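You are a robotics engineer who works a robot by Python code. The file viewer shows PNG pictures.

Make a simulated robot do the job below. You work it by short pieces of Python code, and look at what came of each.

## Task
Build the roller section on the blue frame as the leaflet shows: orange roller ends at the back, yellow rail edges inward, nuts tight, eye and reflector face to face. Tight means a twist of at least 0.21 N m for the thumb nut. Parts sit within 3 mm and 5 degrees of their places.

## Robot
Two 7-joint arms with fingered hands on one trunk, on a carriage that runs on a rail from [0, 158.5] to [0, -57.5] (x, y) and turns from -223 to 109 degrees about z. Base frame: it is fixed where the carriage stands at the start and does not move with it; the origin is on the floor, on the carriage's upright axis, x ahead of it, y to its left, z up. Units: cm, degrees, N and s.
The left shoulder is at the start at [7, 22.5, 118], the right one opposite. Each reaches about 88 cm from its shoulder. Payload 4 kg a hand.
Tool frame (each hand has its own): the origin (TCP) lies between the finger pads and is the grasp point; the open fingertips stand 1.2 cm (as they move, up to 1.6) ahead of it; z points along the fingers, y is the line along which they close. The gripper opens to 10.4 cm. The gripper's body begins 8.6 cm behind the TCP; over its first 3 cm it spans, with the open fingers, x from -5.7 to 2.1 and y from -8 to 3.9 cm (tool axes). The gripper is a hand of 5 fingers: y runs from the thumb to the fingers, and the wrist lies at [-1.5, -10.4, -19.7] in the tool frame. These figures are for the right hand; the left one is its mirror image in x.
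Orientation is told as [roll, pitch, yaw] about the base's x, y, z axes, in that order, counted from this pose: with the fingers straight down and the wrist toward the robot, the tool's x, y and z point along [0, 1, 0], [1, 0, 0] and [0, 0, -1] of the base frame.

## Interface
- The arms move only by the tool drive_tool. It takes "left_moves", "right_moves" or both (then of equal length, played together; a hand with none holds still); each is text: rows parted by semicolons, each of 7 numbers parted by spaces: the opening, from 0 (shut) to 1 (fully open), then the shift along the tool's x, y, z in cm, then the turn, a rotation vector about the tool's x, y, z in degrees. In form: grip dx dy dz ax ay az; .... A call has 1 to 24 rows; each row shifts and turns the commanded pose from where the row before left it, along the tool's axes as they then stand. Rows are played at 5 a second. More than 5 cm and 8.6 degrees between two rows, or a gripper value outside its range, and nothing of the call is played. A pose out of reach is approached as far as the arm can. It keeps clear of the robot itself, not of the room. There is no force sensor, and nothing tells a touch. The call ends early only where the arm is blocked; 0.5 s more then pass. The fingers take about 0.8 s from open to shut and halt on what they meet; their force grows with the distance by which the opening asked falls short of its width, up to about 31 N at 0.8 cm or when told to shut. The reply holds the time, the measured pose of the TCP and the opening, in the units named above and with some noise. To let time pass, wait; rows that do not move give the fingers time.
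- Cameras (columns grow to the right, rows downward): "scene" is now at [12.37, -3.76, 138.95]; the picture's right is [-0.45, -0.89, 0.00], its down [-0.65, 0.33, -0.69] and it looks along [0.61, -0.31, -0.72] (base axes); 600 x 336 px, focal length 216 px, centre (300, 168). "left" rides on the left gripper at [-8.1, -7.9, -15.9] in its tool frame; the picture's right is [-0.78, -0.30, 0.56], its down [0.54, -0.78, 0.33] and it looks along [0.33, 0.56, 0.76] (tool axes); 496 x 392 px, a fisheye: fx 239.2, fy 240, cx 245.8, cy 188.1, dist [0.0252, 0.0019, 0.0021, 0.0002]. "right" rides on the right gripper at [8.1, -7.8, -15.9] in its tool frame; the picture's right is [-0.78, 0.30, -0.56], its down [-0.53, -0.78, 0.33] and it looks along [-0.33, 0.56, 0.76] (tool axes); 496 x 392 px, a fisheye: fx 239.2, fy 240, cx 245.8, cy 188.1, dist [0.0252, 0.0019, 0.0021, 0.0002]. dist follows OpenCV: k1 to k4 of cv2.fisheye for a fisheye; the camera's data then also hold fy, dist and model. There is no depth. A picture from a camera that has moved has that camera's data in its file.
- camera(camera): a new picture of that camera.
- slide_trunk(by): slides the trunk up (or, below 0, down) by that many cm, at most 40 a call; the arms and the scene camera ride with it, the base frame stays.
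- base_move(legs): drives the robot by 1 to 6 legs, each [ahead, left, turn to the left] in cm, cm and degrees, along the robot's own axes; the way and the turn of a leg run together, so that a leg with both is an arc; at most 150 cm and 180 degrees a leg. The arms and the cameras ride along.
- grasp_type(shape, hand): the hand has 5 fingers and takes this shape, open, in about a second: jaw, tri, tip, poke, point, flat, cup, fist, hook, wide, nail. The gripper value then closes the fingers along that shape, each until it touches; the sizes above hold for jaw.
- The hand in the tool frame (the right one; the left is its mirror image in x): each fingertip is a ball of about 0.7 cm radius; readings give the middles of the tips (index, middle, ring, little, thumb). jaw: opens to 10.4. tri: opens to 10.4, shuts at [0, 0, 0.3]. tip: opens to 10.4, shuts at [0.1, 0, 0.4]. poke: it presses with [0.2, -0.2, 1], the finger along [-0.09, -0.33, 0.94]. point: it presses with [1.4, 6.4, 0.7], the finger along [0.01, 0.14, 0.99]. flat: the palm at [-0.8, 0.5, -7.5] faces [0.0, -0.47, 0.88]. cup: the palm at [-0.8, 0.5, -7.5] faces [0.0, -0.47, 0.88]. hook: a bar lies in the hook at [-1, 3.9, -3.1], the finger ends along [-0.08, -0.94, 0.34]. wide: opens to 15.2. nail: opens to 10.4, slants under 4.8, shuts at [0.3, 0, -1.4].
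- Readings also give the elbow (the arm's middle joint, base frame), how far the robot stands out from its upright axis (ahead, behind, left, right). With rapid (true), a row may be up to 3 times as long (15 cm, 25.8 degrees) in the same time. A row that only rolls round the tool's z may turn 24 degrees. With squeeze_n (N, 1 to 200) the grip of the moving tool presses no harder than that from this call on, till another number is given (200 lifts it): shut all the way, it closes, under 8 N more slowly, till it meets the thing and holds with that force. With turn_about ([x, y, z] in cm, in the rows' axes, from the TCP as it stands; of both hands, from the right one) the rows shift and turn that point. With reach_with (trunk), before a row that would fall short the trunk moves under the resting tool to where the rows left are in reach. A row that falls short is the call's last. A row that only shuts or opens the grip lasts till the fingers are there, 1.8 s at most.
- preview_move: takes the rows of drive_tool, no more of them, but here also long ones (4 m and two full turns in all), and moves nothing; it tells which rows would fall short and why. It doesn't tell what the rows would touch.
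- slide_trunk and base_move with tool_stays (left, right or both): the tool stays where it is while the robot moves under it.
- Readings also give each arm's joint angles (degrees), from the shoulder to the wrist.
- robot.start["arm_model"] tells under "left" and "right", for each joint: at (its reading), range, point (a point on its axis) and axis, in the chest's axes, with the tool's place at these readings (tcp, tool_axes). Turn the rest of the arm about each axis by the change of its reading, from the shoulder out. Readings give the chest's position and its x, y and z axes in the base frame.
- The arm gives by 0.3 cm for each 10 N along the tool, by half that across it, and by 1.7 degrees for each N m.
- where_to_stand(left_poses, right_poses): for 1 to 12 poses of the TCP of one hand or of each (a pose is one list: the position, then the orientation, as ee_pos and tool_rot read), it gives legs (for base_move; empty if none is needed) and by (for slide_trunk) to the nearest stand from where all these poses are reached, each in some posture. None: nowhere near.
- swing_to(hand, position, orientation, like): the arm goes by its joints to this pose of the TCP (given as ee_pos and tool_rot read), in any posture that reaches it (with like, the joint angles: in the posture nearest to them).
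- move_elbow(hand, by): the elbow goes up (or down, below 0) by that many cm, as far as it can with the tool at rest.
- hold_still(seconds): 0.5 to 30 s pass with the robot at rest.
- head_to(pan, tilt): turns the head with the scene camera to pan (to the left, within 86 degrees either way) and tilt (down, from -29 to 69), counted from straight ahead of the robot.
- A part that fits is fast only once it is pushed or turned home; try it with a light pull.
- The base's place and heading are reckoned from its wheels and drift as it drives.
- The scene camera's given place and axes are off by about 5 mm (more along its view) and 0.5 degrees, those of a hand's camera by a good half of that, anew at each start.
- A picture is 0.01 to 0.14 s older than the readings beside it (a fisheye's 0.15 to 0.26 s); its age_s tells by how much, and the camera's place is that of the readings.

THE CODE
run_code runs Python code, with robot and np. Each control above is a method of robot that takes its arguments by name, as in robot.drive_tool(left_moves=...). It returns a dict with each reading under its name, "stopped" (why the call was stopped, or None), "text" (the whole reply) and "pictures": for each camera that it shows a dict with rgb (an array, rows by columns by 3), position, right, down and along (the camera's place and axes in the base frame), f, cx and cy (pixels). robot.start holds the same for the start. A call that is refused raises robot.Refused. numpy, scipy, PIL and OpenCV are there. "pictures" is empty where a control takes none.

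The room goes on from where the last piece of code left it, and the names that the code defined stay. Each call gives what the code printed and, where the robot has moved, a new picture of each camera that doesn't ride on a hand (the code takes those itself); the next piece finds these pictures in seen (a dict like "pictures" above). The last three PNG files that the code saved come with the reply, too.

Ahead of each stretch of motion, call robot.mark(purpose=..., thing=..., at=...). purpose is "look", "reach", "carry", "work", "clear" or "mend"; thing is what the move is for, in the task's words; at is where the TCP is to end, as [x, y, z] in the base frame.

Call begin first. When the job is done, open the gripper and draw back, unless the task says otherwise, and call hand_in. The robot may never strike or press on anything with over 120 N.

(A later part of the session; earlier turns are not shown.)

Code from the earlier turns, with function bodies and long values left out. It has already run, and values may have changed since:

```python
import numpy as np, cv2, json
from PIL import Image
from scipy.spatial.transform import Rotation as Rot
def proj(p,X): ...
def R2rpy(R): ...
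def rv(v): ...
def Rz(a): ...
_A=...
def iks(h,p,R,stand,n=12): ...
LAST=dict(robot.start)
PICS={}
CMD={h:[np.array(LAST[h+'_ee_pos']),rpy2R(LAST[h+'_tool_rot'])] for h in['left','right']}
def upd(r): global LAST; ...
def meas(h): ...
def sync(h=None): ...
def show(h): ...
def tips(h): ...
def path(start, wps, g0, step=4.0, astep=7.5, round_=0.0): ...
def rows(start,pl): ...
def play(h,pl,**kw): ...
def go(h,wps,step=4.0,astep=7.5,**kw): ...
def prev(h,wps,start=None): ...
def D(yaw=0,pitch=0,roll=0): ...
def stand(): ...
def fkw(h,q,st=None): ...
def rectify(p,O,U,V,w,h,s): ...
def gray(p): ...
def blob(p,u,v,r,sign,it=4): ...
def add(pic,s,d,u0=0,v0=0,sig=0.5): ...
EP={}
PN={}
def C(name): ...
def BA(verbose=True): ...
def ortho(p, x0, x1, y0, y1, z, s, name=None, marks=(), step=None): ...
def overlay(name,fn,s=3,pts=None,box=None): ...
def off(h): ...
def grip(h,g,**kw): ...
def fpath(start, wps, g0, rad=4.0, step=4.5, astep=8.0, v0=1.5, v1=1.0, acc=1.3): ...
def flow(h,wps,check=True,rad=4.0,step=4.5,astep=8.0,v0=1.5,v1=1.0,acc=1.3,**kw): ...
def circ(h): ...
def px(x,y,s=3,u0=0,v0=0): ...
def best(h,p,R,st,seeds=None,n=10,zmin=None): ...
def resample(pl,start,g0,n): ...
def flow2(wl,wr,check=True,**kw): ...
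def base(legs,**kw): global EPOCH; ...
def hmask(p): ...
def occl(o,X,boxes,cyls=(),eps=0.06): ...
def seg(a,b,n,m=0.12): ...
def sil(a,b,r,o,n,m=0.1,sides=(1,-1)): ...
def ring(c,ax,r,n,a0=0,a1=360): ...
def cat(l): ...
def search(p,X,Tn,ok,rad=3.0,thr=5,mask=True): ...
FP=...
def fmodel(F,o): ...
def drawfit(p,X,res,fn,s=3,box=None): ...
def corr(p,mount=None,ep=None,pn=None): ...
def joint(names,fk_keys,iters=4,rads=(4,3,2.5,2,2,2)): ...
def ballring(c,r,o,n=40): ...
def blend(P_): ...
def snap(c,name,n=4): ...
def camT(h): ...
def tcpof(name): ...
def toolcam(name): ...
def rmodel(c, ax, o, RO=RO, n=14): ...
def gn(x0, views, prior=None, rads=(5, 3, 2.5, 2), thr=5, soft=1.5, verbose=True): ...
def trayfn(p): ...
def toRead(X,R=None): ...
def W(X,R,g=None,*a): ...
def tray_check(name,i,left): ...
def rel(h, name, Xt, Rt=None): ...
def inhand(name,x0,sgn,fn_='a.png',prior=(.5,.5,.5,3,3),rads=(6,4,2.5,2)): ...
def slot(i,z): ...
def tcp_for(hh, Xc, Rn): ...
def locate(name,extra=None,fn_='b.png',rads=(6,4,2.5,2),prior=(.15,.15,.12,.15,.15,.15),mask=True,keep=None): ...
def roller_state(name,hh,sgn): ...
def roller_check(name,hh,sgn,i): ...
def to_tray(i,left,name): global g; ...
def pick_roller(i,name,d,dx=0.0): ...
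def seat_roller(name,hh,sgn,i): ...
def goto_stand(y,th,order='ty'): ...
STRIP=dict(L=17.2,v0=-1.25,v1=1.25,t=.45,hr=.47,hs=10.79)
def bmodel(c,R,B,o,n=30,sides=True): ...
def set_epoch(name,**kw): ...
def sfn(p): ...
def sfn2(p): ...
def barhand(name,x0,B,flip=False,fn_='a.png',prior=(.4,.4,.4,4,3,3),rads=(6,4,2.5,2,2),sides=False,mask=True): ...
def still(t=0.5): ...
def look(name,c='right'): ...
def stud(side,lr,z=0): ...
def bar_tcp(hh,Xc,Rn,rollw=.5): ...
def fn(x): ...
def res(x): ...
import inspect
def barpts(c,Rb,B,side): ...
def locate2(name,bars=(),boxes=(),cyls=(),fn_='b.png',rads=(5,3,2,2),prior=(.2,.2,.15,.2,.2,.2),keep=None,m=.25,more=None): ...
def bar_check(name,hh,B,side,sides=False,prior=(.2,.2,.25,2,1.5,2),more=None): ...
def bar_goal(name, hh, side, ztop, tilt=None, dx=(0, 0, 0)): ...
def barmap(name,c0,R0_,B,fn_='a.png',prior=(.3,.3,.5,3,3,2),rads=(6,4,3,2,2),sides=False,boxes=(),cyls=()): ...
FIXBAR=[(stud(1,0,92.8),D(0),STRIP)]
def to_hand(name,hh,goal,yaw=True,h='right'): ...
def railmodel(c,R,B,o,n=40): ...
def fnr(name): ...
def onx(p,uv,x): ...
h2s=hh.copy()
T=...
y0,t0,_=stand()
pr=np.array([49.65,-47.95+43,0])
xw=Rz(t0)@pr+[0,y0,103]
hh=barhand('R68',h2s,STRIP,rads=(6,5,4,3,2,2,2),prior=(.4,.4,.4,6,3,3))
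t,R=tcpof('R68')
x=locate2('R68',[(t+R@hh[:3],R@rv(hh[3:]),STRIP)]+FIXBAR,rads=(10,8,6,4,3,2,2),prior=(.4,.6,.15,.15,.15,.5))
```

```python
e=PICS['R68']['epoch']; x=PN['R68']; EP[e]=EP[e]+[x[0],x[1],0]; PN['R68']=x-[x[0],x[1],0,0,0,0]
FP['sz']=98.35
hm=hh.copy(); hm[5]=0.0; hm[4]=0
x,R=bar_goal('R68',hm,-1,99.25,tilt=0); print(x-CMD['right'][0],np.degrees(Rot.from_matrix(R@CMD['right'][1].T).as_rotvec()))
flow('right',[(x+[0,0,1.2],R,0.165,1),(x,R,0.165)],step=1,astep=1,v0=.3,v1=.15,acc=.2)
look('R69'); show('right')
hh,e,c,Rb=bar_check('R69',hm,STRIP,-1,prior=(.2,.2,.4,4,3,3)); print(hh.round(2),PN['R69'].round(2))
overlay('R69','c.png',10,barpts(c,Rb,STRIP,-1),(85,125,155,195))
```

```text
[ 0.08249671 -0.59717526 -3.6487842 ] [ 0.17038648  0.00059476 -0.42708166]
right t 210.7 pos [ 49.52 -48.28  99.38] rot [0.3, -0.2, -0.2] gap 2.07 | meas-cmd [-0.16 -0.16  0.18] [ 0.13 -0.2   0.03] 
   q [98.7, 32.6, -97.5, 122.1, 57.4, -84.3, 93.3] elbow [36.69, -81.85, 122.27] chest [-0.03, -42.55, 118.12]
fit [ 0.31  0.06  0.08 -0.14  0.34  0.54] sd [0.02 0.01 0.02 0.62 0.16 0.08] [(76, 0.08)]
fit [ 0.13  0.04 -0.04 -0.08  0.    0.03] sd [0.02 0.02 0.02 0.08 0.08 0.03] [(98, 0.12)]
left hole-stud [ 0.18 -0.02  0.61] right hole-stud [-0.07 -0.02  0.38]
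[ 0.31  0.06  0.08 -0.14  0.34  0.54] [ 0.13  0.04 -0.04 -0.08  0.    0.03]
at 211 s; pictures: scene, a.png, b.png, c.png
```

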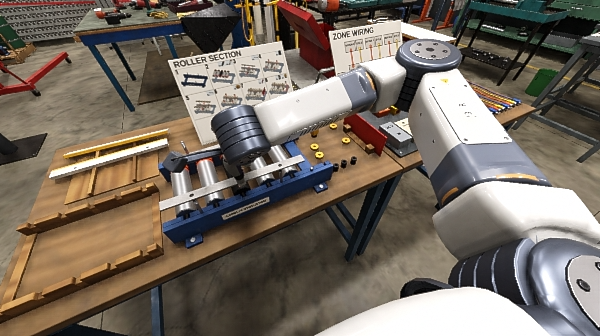

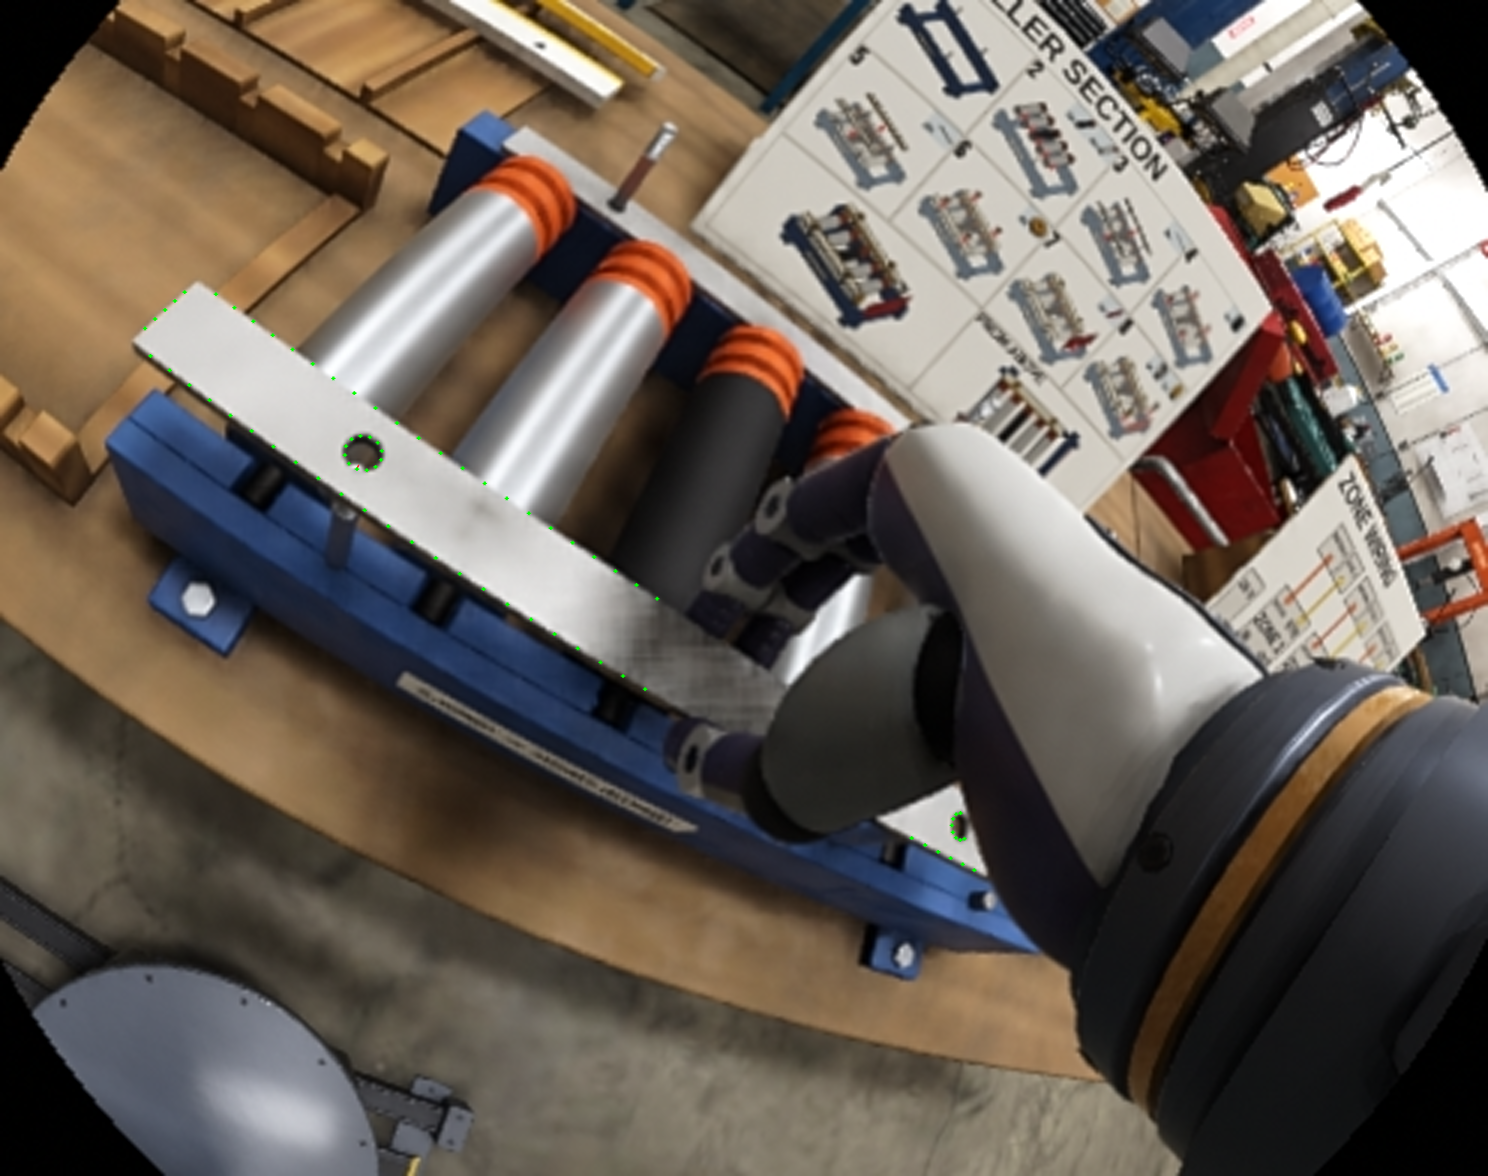

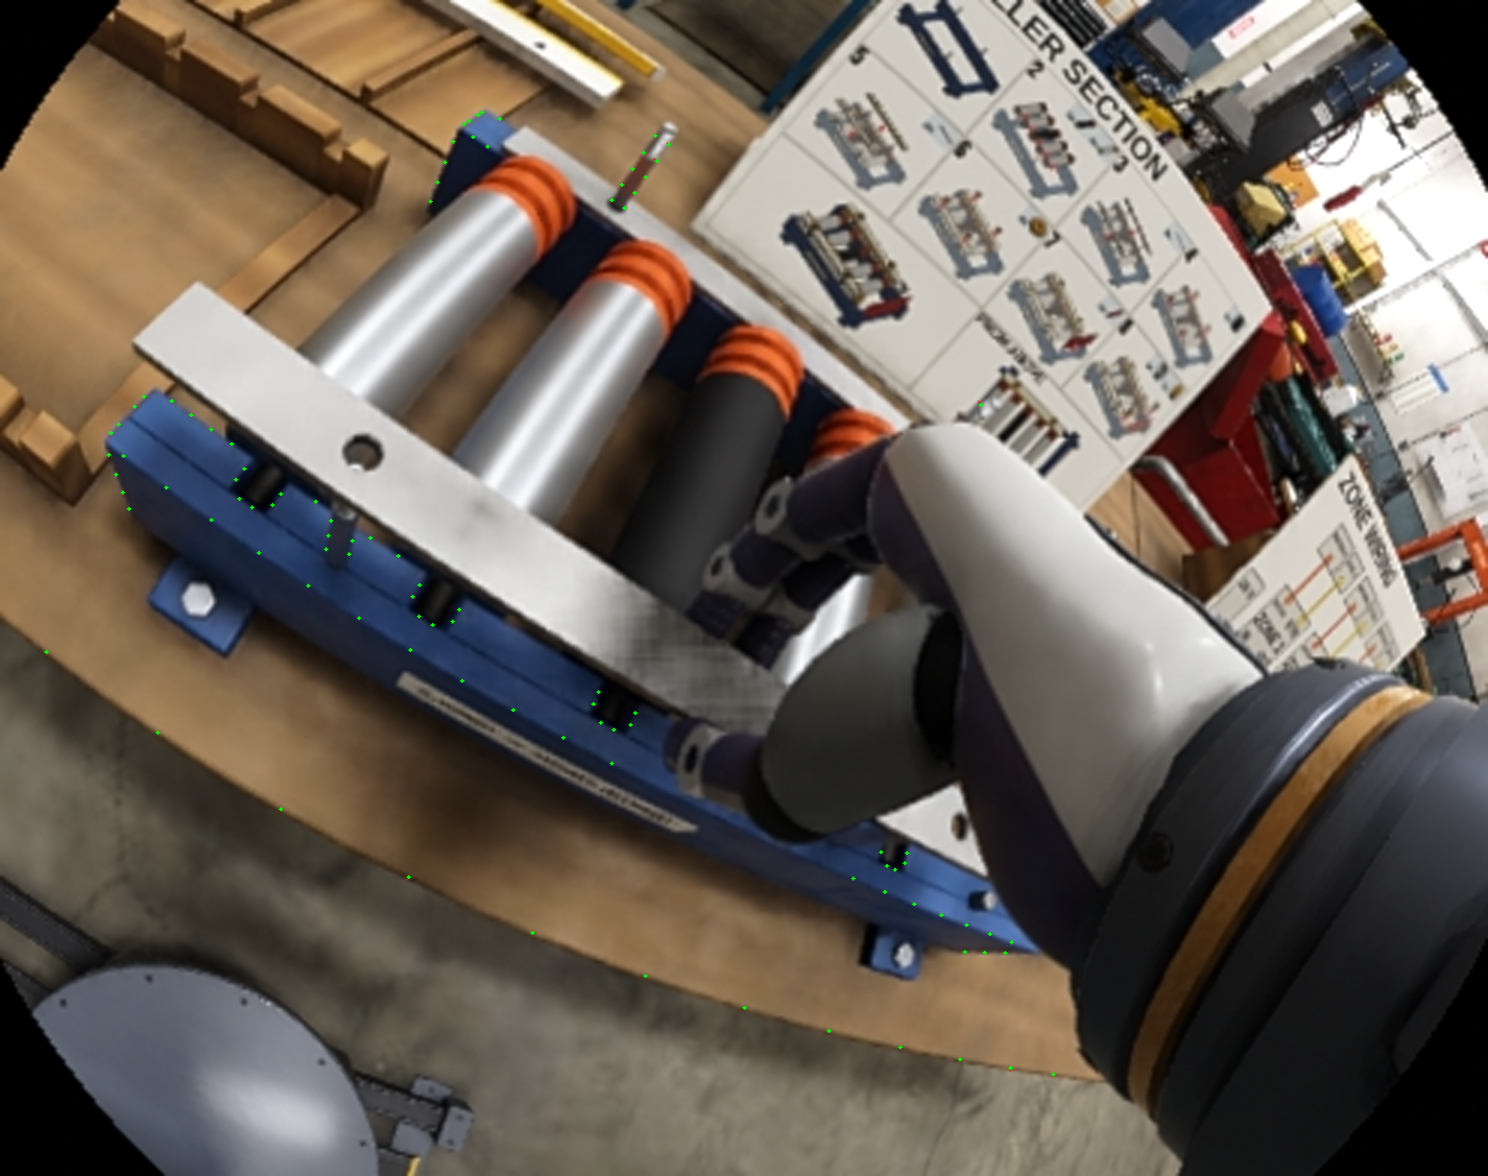

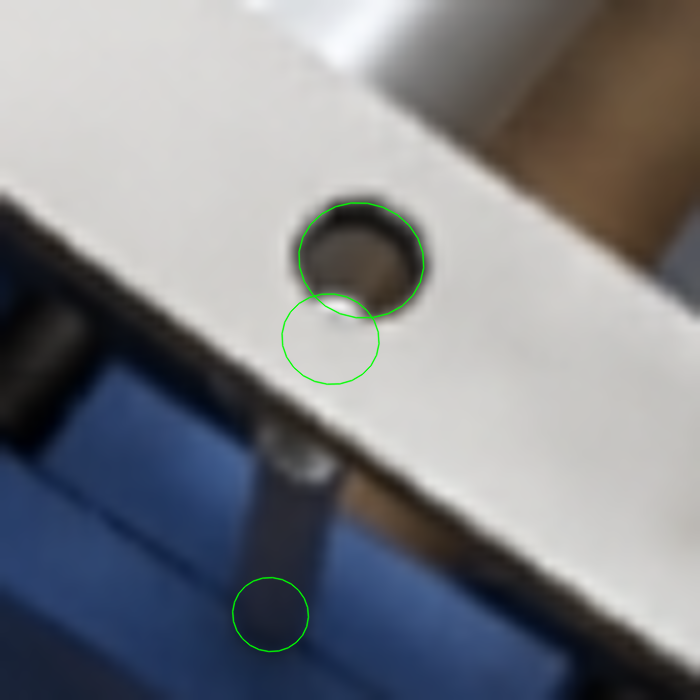

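```python
hq=hh.copy(); hq[5]=.35
x,R=bar_goal('R69',hq,-1,98.3); print(x-CMD['right'][0],np.degrees(Rot.from_matrix(R@CMD['right'][1].T).as_rotvec()))
x0=CMD['right'][0]
flow('right',[([x[0],x[1],x0[2]-.2],R,0.165,.1),(x,R,0.165)],step=.25,astep=.4,v0=.1,v1=.15,acc=.08)
look('R70'); show('right')
hh,e,c,Rb=bar_check('R70',hh,STRIP,-1,prior=(.2,.2,.4,4,3,3)); print(hh.round(2),PN['R70'].round(2))
overlay('R70','a.png',10,barpts(c,Rb,STRIP,-1),(85,125,155,195))
overlay('R70','b.png',10,barpts(c,Rb,STRIP,-1),(270,250,350,320))
```

```text
[-0.04938152  0.02024772 -0.9477685 ] [ 0.00114757 -0.00441871  0.49476073]
right t 212.9 pos [ 49.54 -48.15  98.29] rot [0.3, -0.2, 0.3] gap 2.22 | meas-cmd [-0.09 -0.05  0.04] [ 0.13 -0.2   0.03] 
   q [97.5, 32.5, -98.1, 122.3, 55.8, -83.8, 93.6] elbow [36.44, -81.54, 121.25] chest [-0.02, -42.55, 118.12]
fit [0.27 0.07 0.03 1.   2.33 0.33] sd [0.02 0.01 0.02 0.59 0.15 0.09] [(80, 0.07)]
fit [ 0.02  0.06  0.02 -0.1   0.02  0.01] sd [0.02 0.02 0.03 0.09 0.08 0.03] [(87, 0.11)]
left hole-stud [-0.1   0.05  0.05] right hole-stud [-0.1   0.06 -0.91]
[0.27 0.07 0.03 1.   2.33 0.33] [ 0.02  0.06  0.02 -0.1   0.02  0.01]
at 213 s; pictures: scene, a.png, b.png
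```

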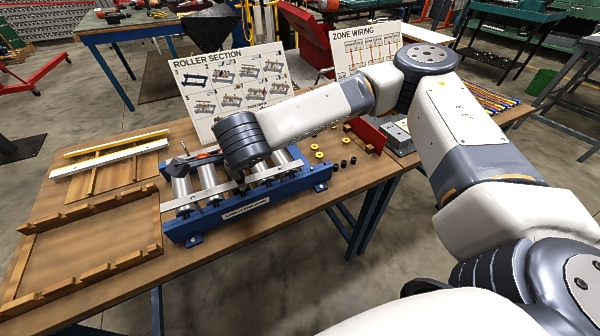

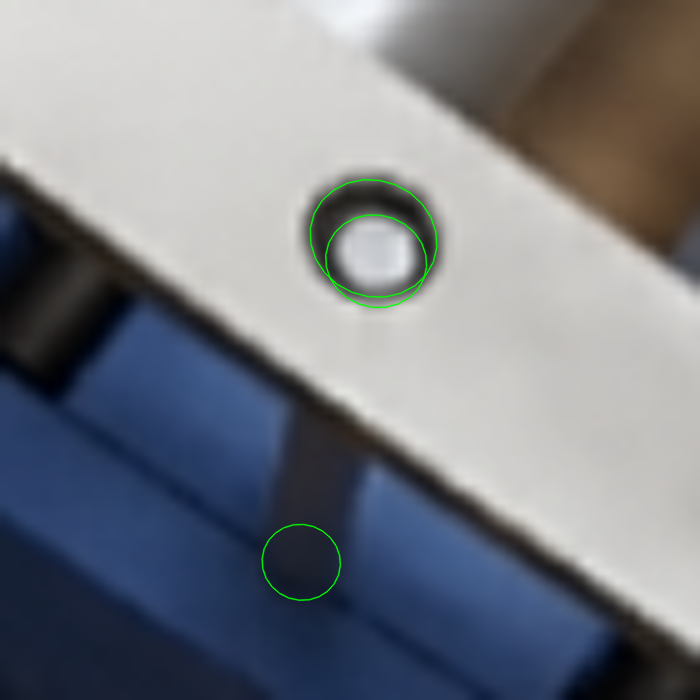

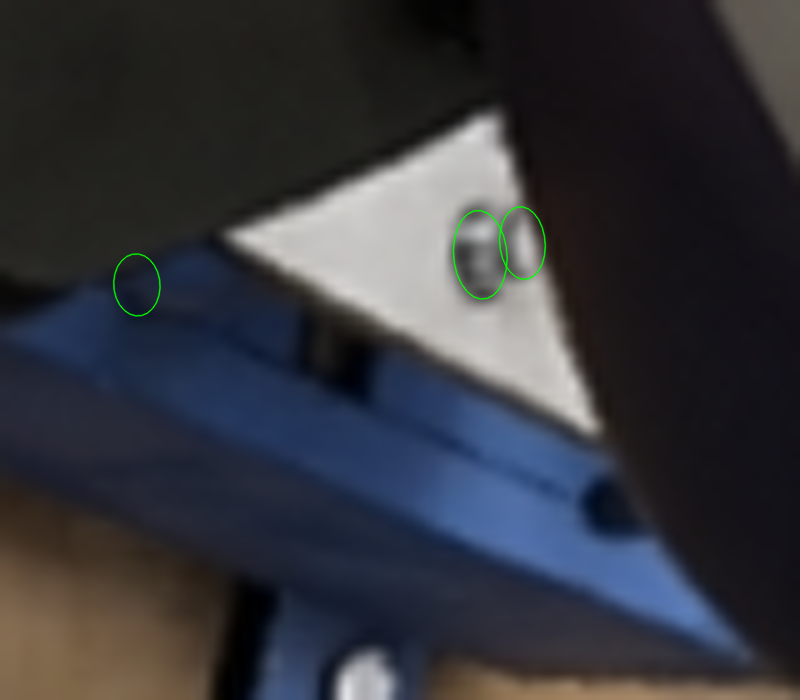

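```python
x0,R0_=CMD['right']
flow('right',[(x0+[.14,-.05,0],R0_,0.165,.03),(x0+[.12,-.05,-.5],R0_,0.165)],step=.12,astep=.6,v0=.07,v1=.12,acc=.05)
look('R71'); show('right')
hq=hh.copy(); hq[4]=1.2
hh,e,c,Rb=bar_check('R71',hq,STRIP,-1,prior=(.2,.2,.4,4,3,3)); print(hh.round(2),PN['R71'].round(2))
overlay('R71','b.png',10,barpts(c,Rb,STRIP,-1),(85,125,155,195))
```

```text
right t 214.7 pos [ 49.76 -48.25  97.86] rot [0.3, -0.2, 0.3] gap 2.22 | meas-cmd [ 0.01 -0.1   0.11] [ 0.13 -0.2   0.03] 
   q [97.0, 32.6, -98.4, 122.1, 55.2, -83.4, 93.5] elbow [36.7, -81.5, 121.42] chest [-0.03, -42.55, 118.12]
fit [ 0.28  0.09  0.09  1.15 -0.03  0.42] sd [0.02 0.01 0.02 0.6  0.17 0.09] [(74, 0.1)]
fit [ 0.    0.07 -0.01 -0.04  0.05 -0.02] sd [0.01 0.02 0.03 0.09 0.08 0.03] [(84, 0.11)]
left hole-stud [ 0.1  -0.06 -0.89] right hole-stud [ 0.07 -0.06 -0.98]
[ 0.28  0.09  0.09  1.15 -0.03  0.42] [ 0.    0.07 -0.01 -0.04  0.05 -0.02]
at 215 s; pictures: scene, a.png, b.png
```

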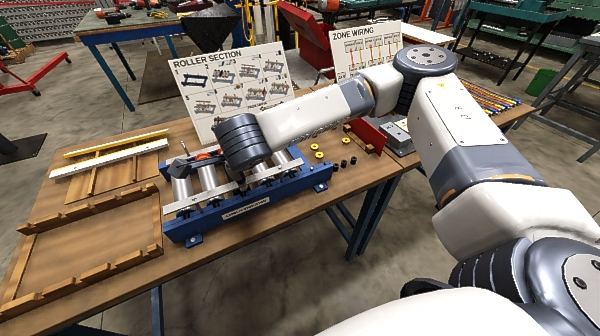

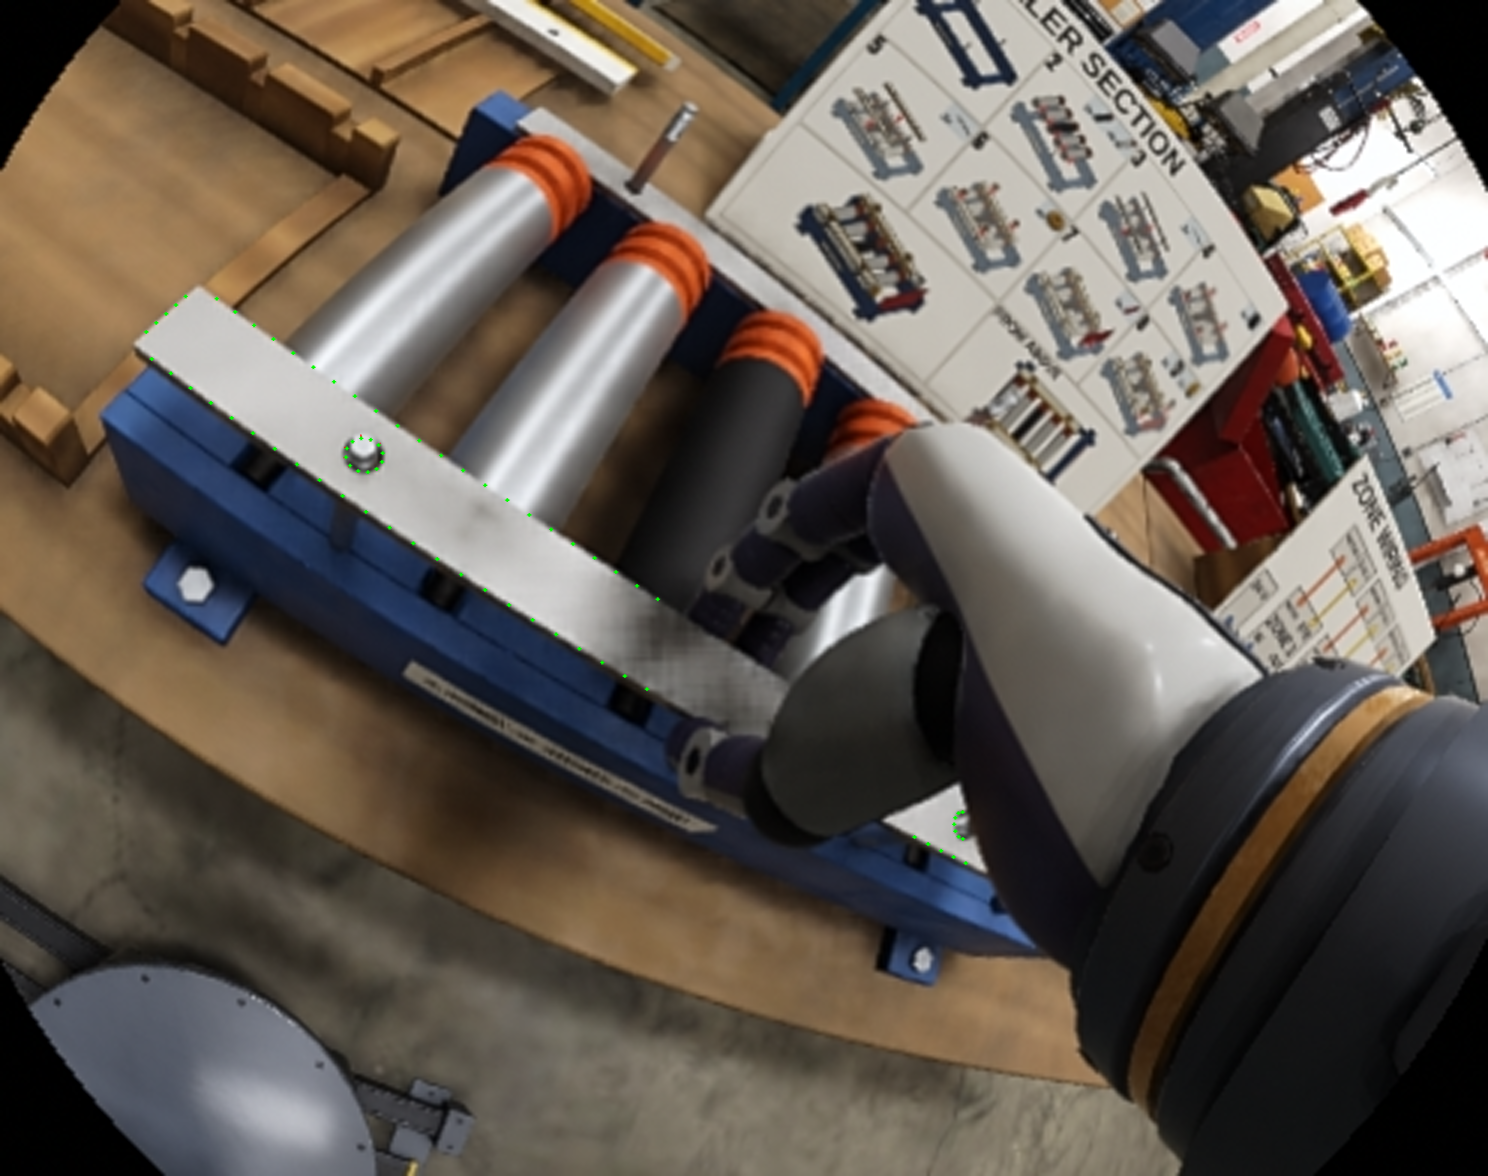

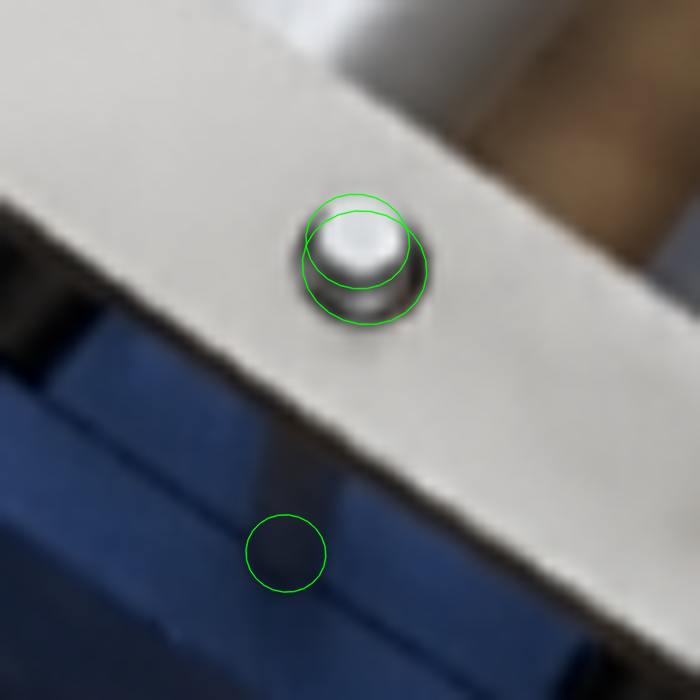

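```python
x0,R0_=CMD['right']
flow('right',[(x0+[-.06,.04,-.6],R0_,0.165,.3),(x0+[-.08,.04,-2.6],R0_,0.165)],step=.7,v0=.25,v1=.2,acc=.2)
show('right')
robot.mark(purpose='clear',thing='keeper strip',at=[50,-52,102.5])
grip('right',0.33)
x0,R0_=CMD['right']
flow('right',[(x0+[0,0,4],R0_,0.33,2),(x0+[.3,-4,7.3],R0_,0.33)],step=2.5,v0=.8,v1=1,acc=.8)
look('R72'); show('right')
FIXBAR=[(stud(1,0,92.8),D(0),STRIP),(stud(-1,0,92.8),D(0),STRIP)]
locate2('R72',FIXBAR)
c,Rb=barmap('R72',stud(-1,0,92.8),D(0),STRIP); print(c.round(2),R2rpy(Rb).round(2))
```

```text
right t 216.5 pos [ 49.68 -48.12  95.43] rot [0.3, -0.3, 0.3] gap 2.23 | meas-cmd [ 0.01 -0.01  0.28] [ 0.13 -0.3   0.03] 
   q [94.3, 32.3, -101.0, 121.8, 50.9, -81.9, 95.2] elbow [36.88, -81.24, 120.38] chest [-0.04, -42.46, 118.38]
right t 220.1 pos [ 49.84 -52.19 102.74] rot [0.3, -0.3, 0.3] gap 3.54 | meas-cmd [-0.13 -0.08  0.29] [ 0.13 -0.3   0.03] 
   q [101.6, 40.1, -95.1, 124.4, 61.5, -83.5, 86.9] elbow [34.23, -85.37, 123.81] chest [-0.05, -42.47, 118.39]
fit [-0.07  0.07  0.   -0.04  0.08 -0.01] sd [0.02 0.03 0.02 0.07 0.09 0.03] [(79, 0.13)]
fit [-0.03  0.02  0.05 -1.83 -0.25  0.05] sd [0.01 0.04 0.04 1.01 0.24 0.08] [(90, 0.06)]
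[ 49.61 -47.83  92.85] [-0.25 -1.83 -0.04]
at 220 s; pictures: scene, b.png, a.png
```

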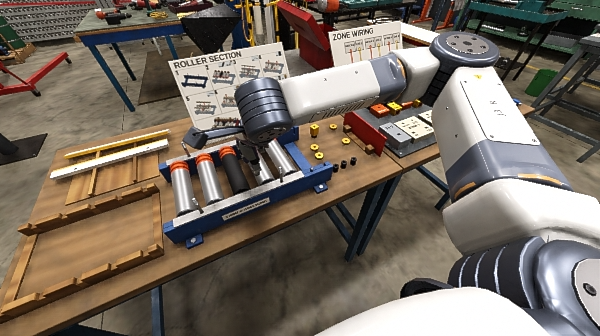

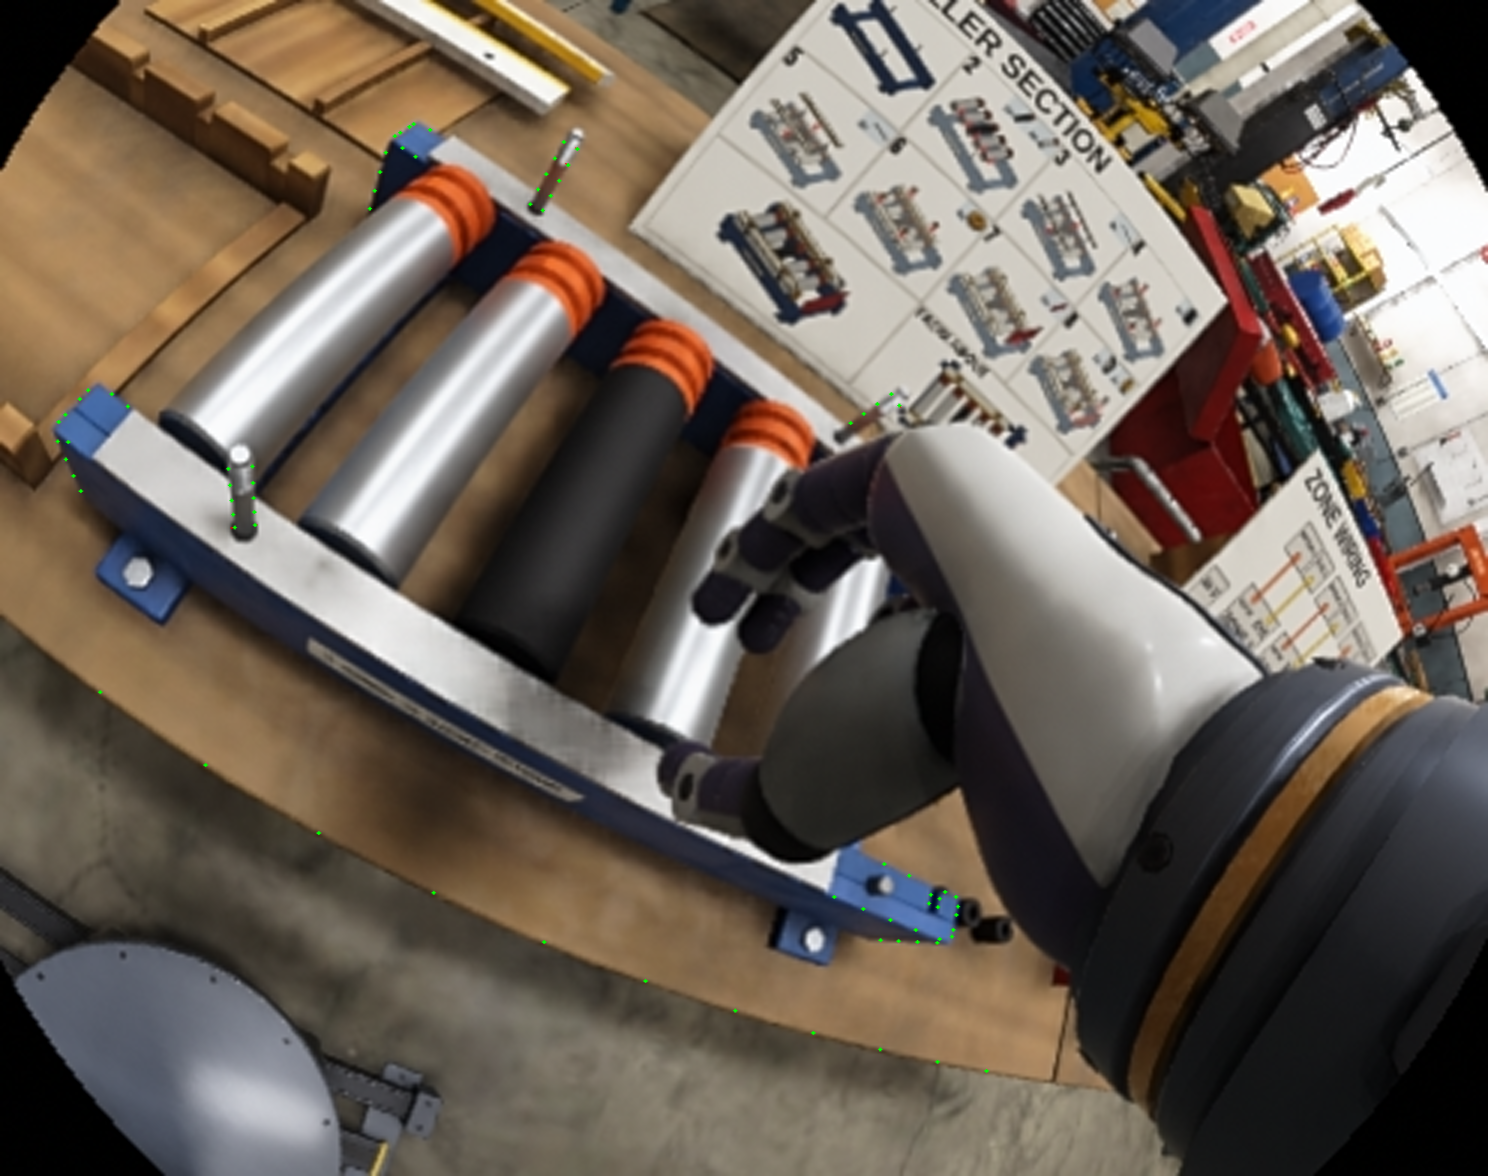

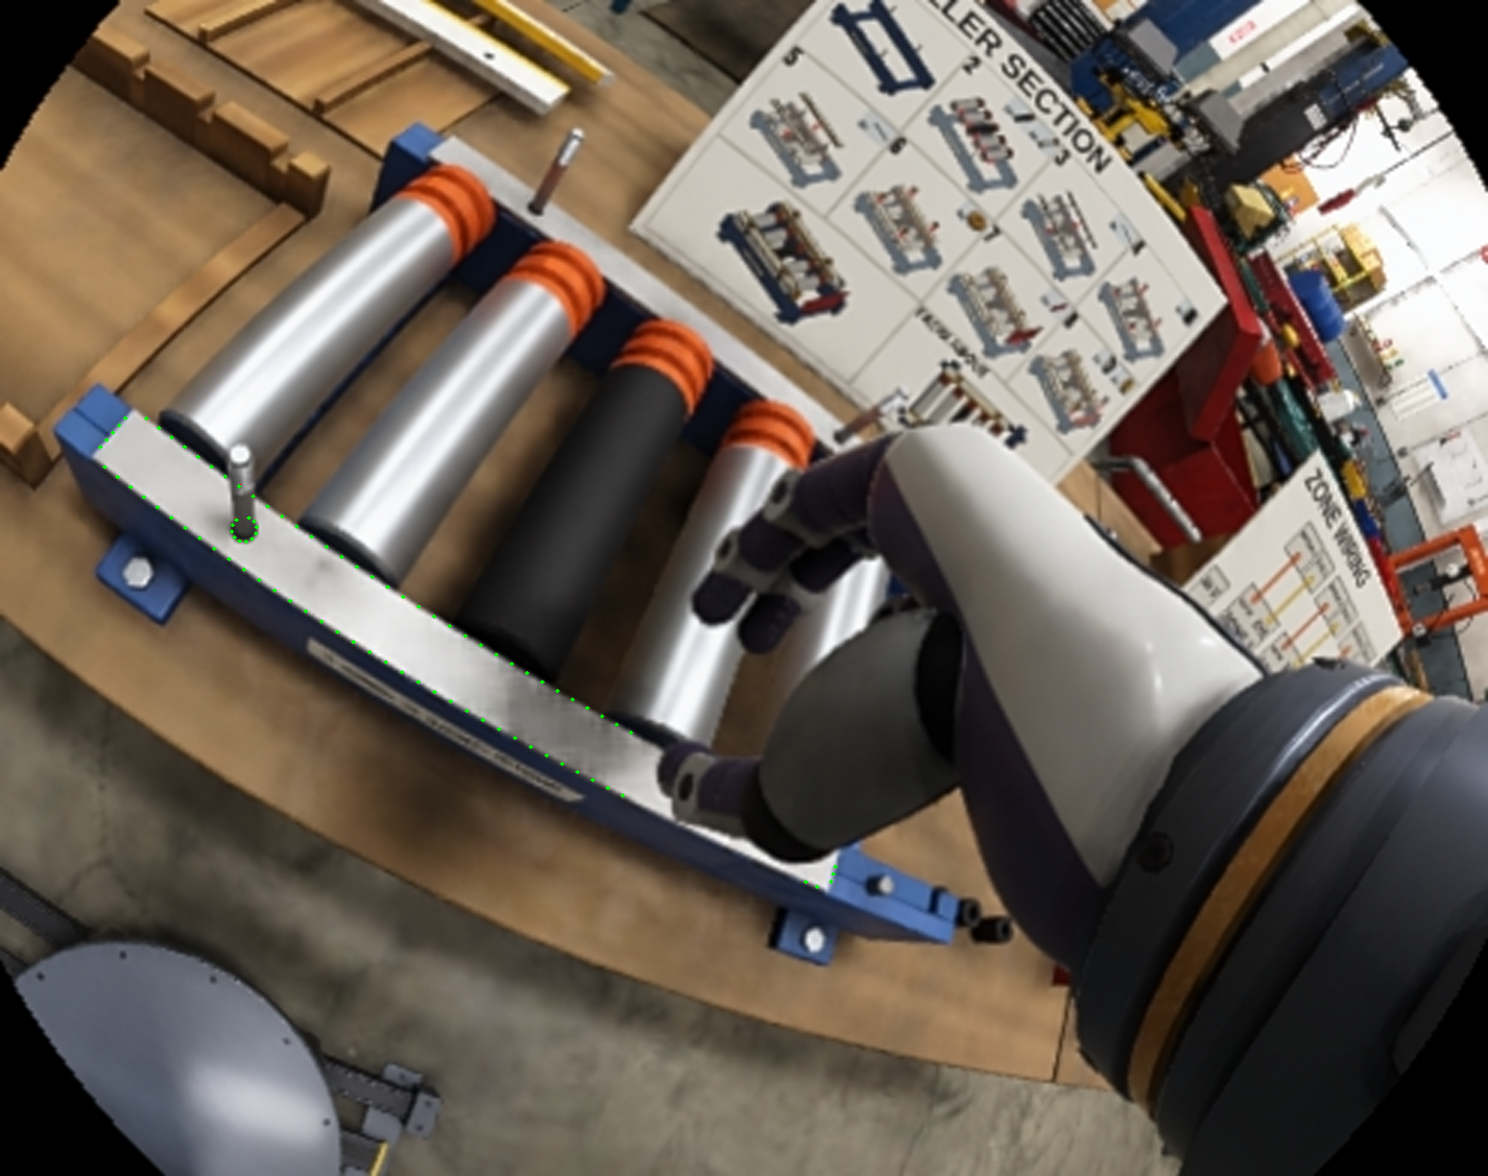

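```python
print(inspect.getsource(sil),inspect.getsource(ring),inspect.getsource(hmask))
robot.mark(purpose='reach',thing='spacer',at=[52.1,-79.1,87.1])
flow('right',[W([51.5,-77,101],D(0),0.33,6),W([52.1,-79.1,94],D(0),0.33,2),W([52.1,-79.1,89.6],D(0),0.33)],v0=1.5,v1=.7,acc=1.0)
look('R73'); show('right')
locate2('R73',FIXBAR,fn_='a.png')
Image.fromarray(cv2.resize(PICS['R73']['rgb'][170:310,190:350],None,fx=8,fy=8,interpolation=cv2.INTER_CUBIC)).save('b.png')
```

```text
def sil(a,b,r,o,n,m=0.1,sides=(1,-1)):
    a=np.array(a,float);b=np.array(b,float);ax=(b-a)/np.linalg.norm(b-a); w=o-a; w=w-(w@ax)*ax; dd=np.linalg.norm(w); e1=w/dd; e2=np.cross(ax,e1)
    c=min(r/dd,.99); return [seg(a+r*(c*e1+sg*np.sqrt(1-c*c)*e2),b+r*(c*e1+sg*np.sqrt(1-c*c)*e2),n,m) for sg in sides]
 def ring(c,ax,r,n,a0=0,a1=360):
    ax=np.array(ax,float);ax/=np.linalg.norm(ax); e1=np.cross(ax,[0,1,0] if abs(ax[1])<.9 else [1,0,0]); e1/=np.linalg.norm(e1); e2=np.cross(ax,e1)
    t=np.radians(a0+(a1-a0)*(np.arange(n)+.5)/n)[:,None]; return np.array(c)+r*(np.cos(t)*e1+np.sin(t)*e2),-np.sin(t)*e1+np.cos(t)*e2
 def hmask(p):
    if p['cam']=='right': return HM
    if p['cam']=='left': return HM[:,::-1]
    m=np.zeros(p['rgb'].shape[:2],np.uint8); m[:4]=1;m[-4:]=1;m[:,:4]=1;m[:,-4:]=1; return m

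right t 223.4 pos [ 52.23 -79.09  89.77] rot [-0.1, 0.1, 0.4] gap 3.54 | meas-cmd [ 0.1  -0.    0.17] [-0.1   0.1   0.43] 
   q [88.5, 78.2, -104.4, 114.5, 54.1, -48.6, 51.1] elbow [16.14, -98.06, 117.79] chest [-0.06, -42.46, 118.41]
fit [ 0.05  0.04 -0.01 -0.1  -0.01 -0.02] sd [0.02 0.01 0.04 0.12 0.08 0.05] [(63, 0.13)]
at 223 s; pictures: scene, a.png, b.png
```

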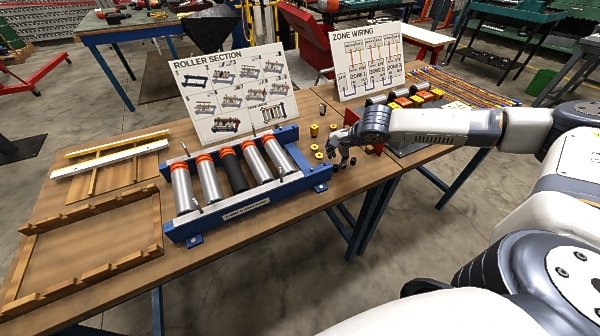

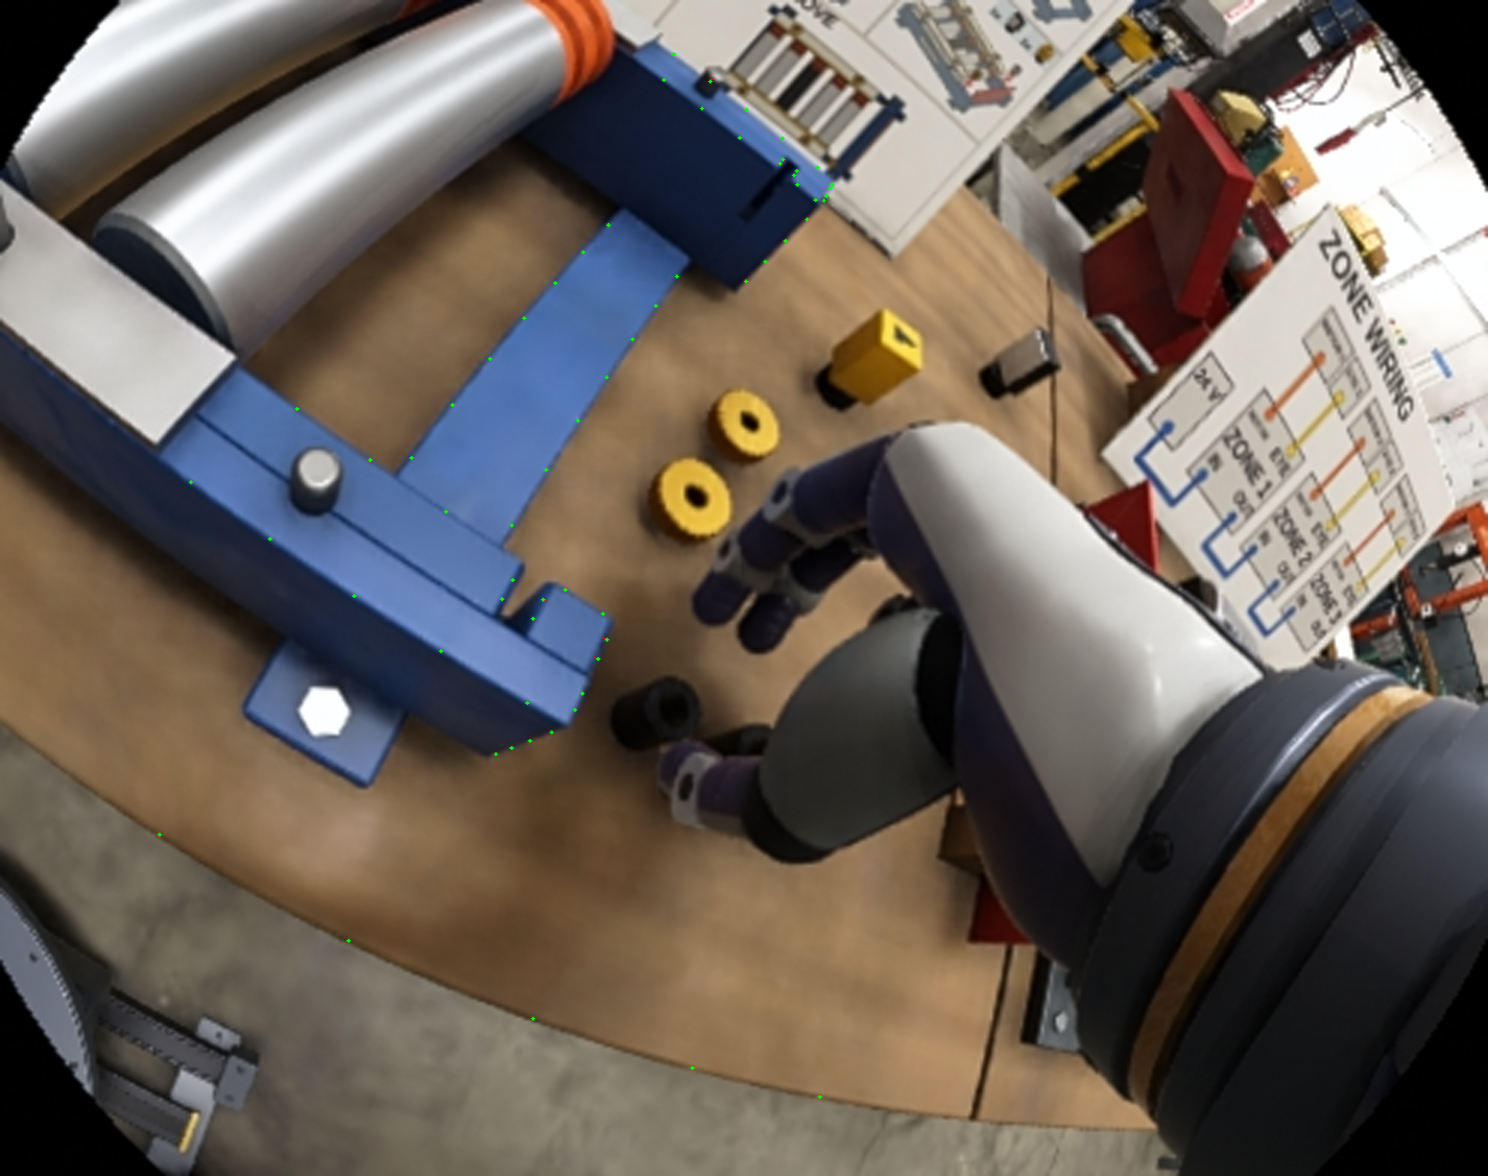

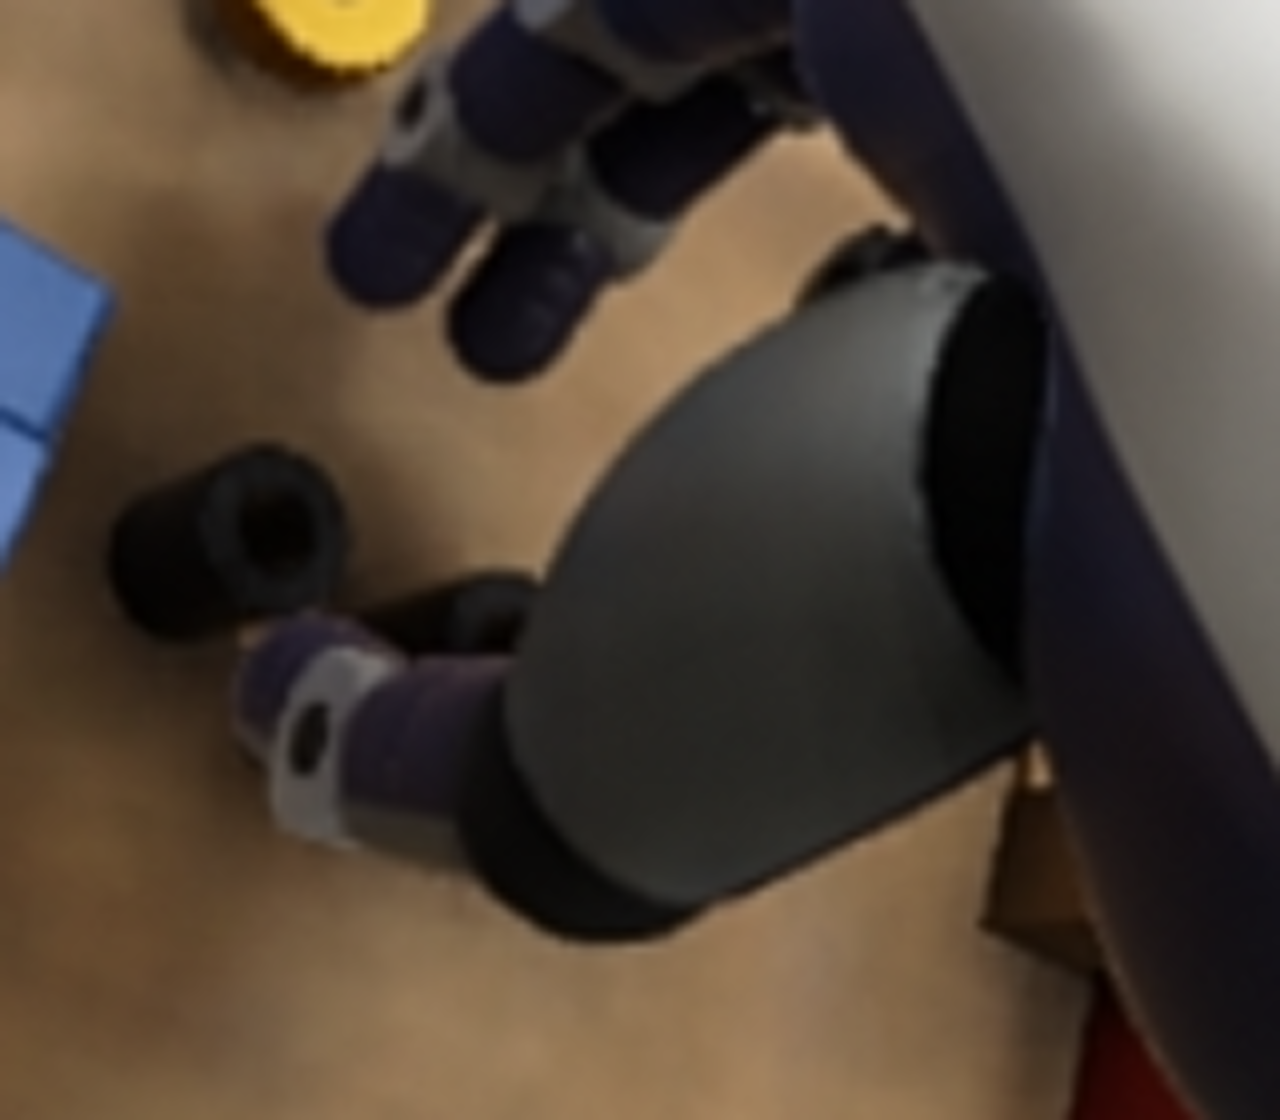

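```python
def cylmodel(c,ax,S,o):
    # c top centre, ax unit vector pointing down the body
    ax=np.array(ax,float)/np.linalg.norm(ax); b=c+ax*S['h']
    E=[ring(c,ax,S['r'],24),ring(c,ax,S['hr'],16),ring(b,ax,S['r'],24)]+sil(c,b,S['r'],o,S.get('ns',6),.12)
    X,Tn=cat(E); vis=~occl(o,X,[],[(c,b,S['r'])],.02)
    return X,Tn,vis
def fingocc(name,tool=False,extra=0.12):
    tp=np.array(PICS[name]['read']['right_fingertips']); cy=[]
    th=tp[4]; cy+=[(th+[0,.3,.55],th+[0,-1,-1.2],.75+extra),(th+[0,.6,.2],th+[0,-1,-.4],.55+extra),(th+[0,-.8,-.8],th+[-.2,-1.3,-3.5],.95+extra),(th+[-.2,-1.2,-3.2],th+[-.5,-.8,-8],1.75+extra)]
    for i in(0,1): cy.append((tp[i]+[0,-.4,.4],tp[i]+[0,1.1,-1.1],.66))
    if tool: return cy
    t,R=tcpof(name); return [(t+R@a,t+R@b,r) for a,b,r in cy]
def cylfit(names,c0,S,tool=False,prior=(.4,.4,.03,1e-3,1e-3),size=None,rads=(6,4,3,2,2),fn_='a.png',cyls=(),thr=4,ax0=None):
    if isinstance(names,str): names=[names]
    keys=['r','hr','h']; a0=np.array([0,0,1. if tool else -1.]) if ax0 is None else np.array(ax0,float)
    def mk(n):
        p=toolcam(n) if tool else C(n); oc=fingocc(n,tool)+list(cyls)
        def fn(x):
            S2=dict(S); S2.update({k:S[k]+x[5+i] for i,k in enumerate(keys)})
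            X,Tn,v=cylmodel(np.array(c0)+x[:3],rv([x[3],x[4],0])@a0,S2,p['position']); return X,Tn,v&~occl(p['position'],X,[],oc,.02)
        return (p,fn,None)
    x,out=gn(np.zeros(8),[mk(n) for n in names],prior=list(prior)+list(size or [1e-4]*3),rads=rads,thr=thr,verbose=False)
    c=np.array(c0)+x[:3]; ax=rv([x[3],x[4],0])@a0
    ok=out[0][2][2]; r=((proj(out[0][0],out[0][1])-out[0][2][0])*out[0][2][1]).sum(1)[ok]
    print('cyl top',c.round(2),'bottom',(c+ax*(S['h']+x[7])).round(2),'tilt',x[3:5].round(1),'n',ok.sum(),'res',np.median(np.abs(r)).round(2),({k:round(float(S[k]+x[5+i]),2) for i,k in enumerate(keys)} if size else ''))
    if fn_:
        u,v=proj(out[0][0],c).astype(int); u=int(np.clip(u,45,450)); v=int(np.clip(v,35,350)); drawfit(*out[0],fn_,12,(u-45,v-35,u+45,v+40))
    return c,ax
SP={'r':.9,'hr':.45,'h':2.2}; NUT={'r':1.6,'hr':.42,'h':1.2,'ns':3}
c,ax=cylfit('R73',[52.1,-79.1,87.2],SP,size=(.1,.1,.2))
cylfit('R73',[59.9,-77.3,86.2],NUT,size=(.1,.1,.2),fn_='b.png'); cylfit('R73',[64.6,-78.0,86.2],NUT,size=(.1,.1,.2),fn_='c.png')
t,R=tcpof('R73'); print(R.T@(c-t))
```

```text
cyl top [ 52.1 -79.1  87.2] bottom [ 52.1  -79.1   84.74] tilt [0. 0.] n 57 res 0.13 {'r': 0.97, 'hr': 0.51, 'h': 2.46}
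cyl top [ 60.03 -77.33  86.2 ] bottom [ 60.03 -77.33  84.46] tilt [-0. -0.] n 59 res 0.26 {'r': 1.47, 'hr': 0.45, 'h': 1.74}
cyl top [ 64.81 -78.04  86.2 ] bottom [ 64.81 -78.04  84.6 ] tilt [-0. -0.] n 56 res 0.22 {'r': 1.45, 'hr': 0.44, 'h': 1.6}
[ 0.01710893 -0.14749285  2.60016822]
at 223 s; pictures: a.png, b.png, c.png
```

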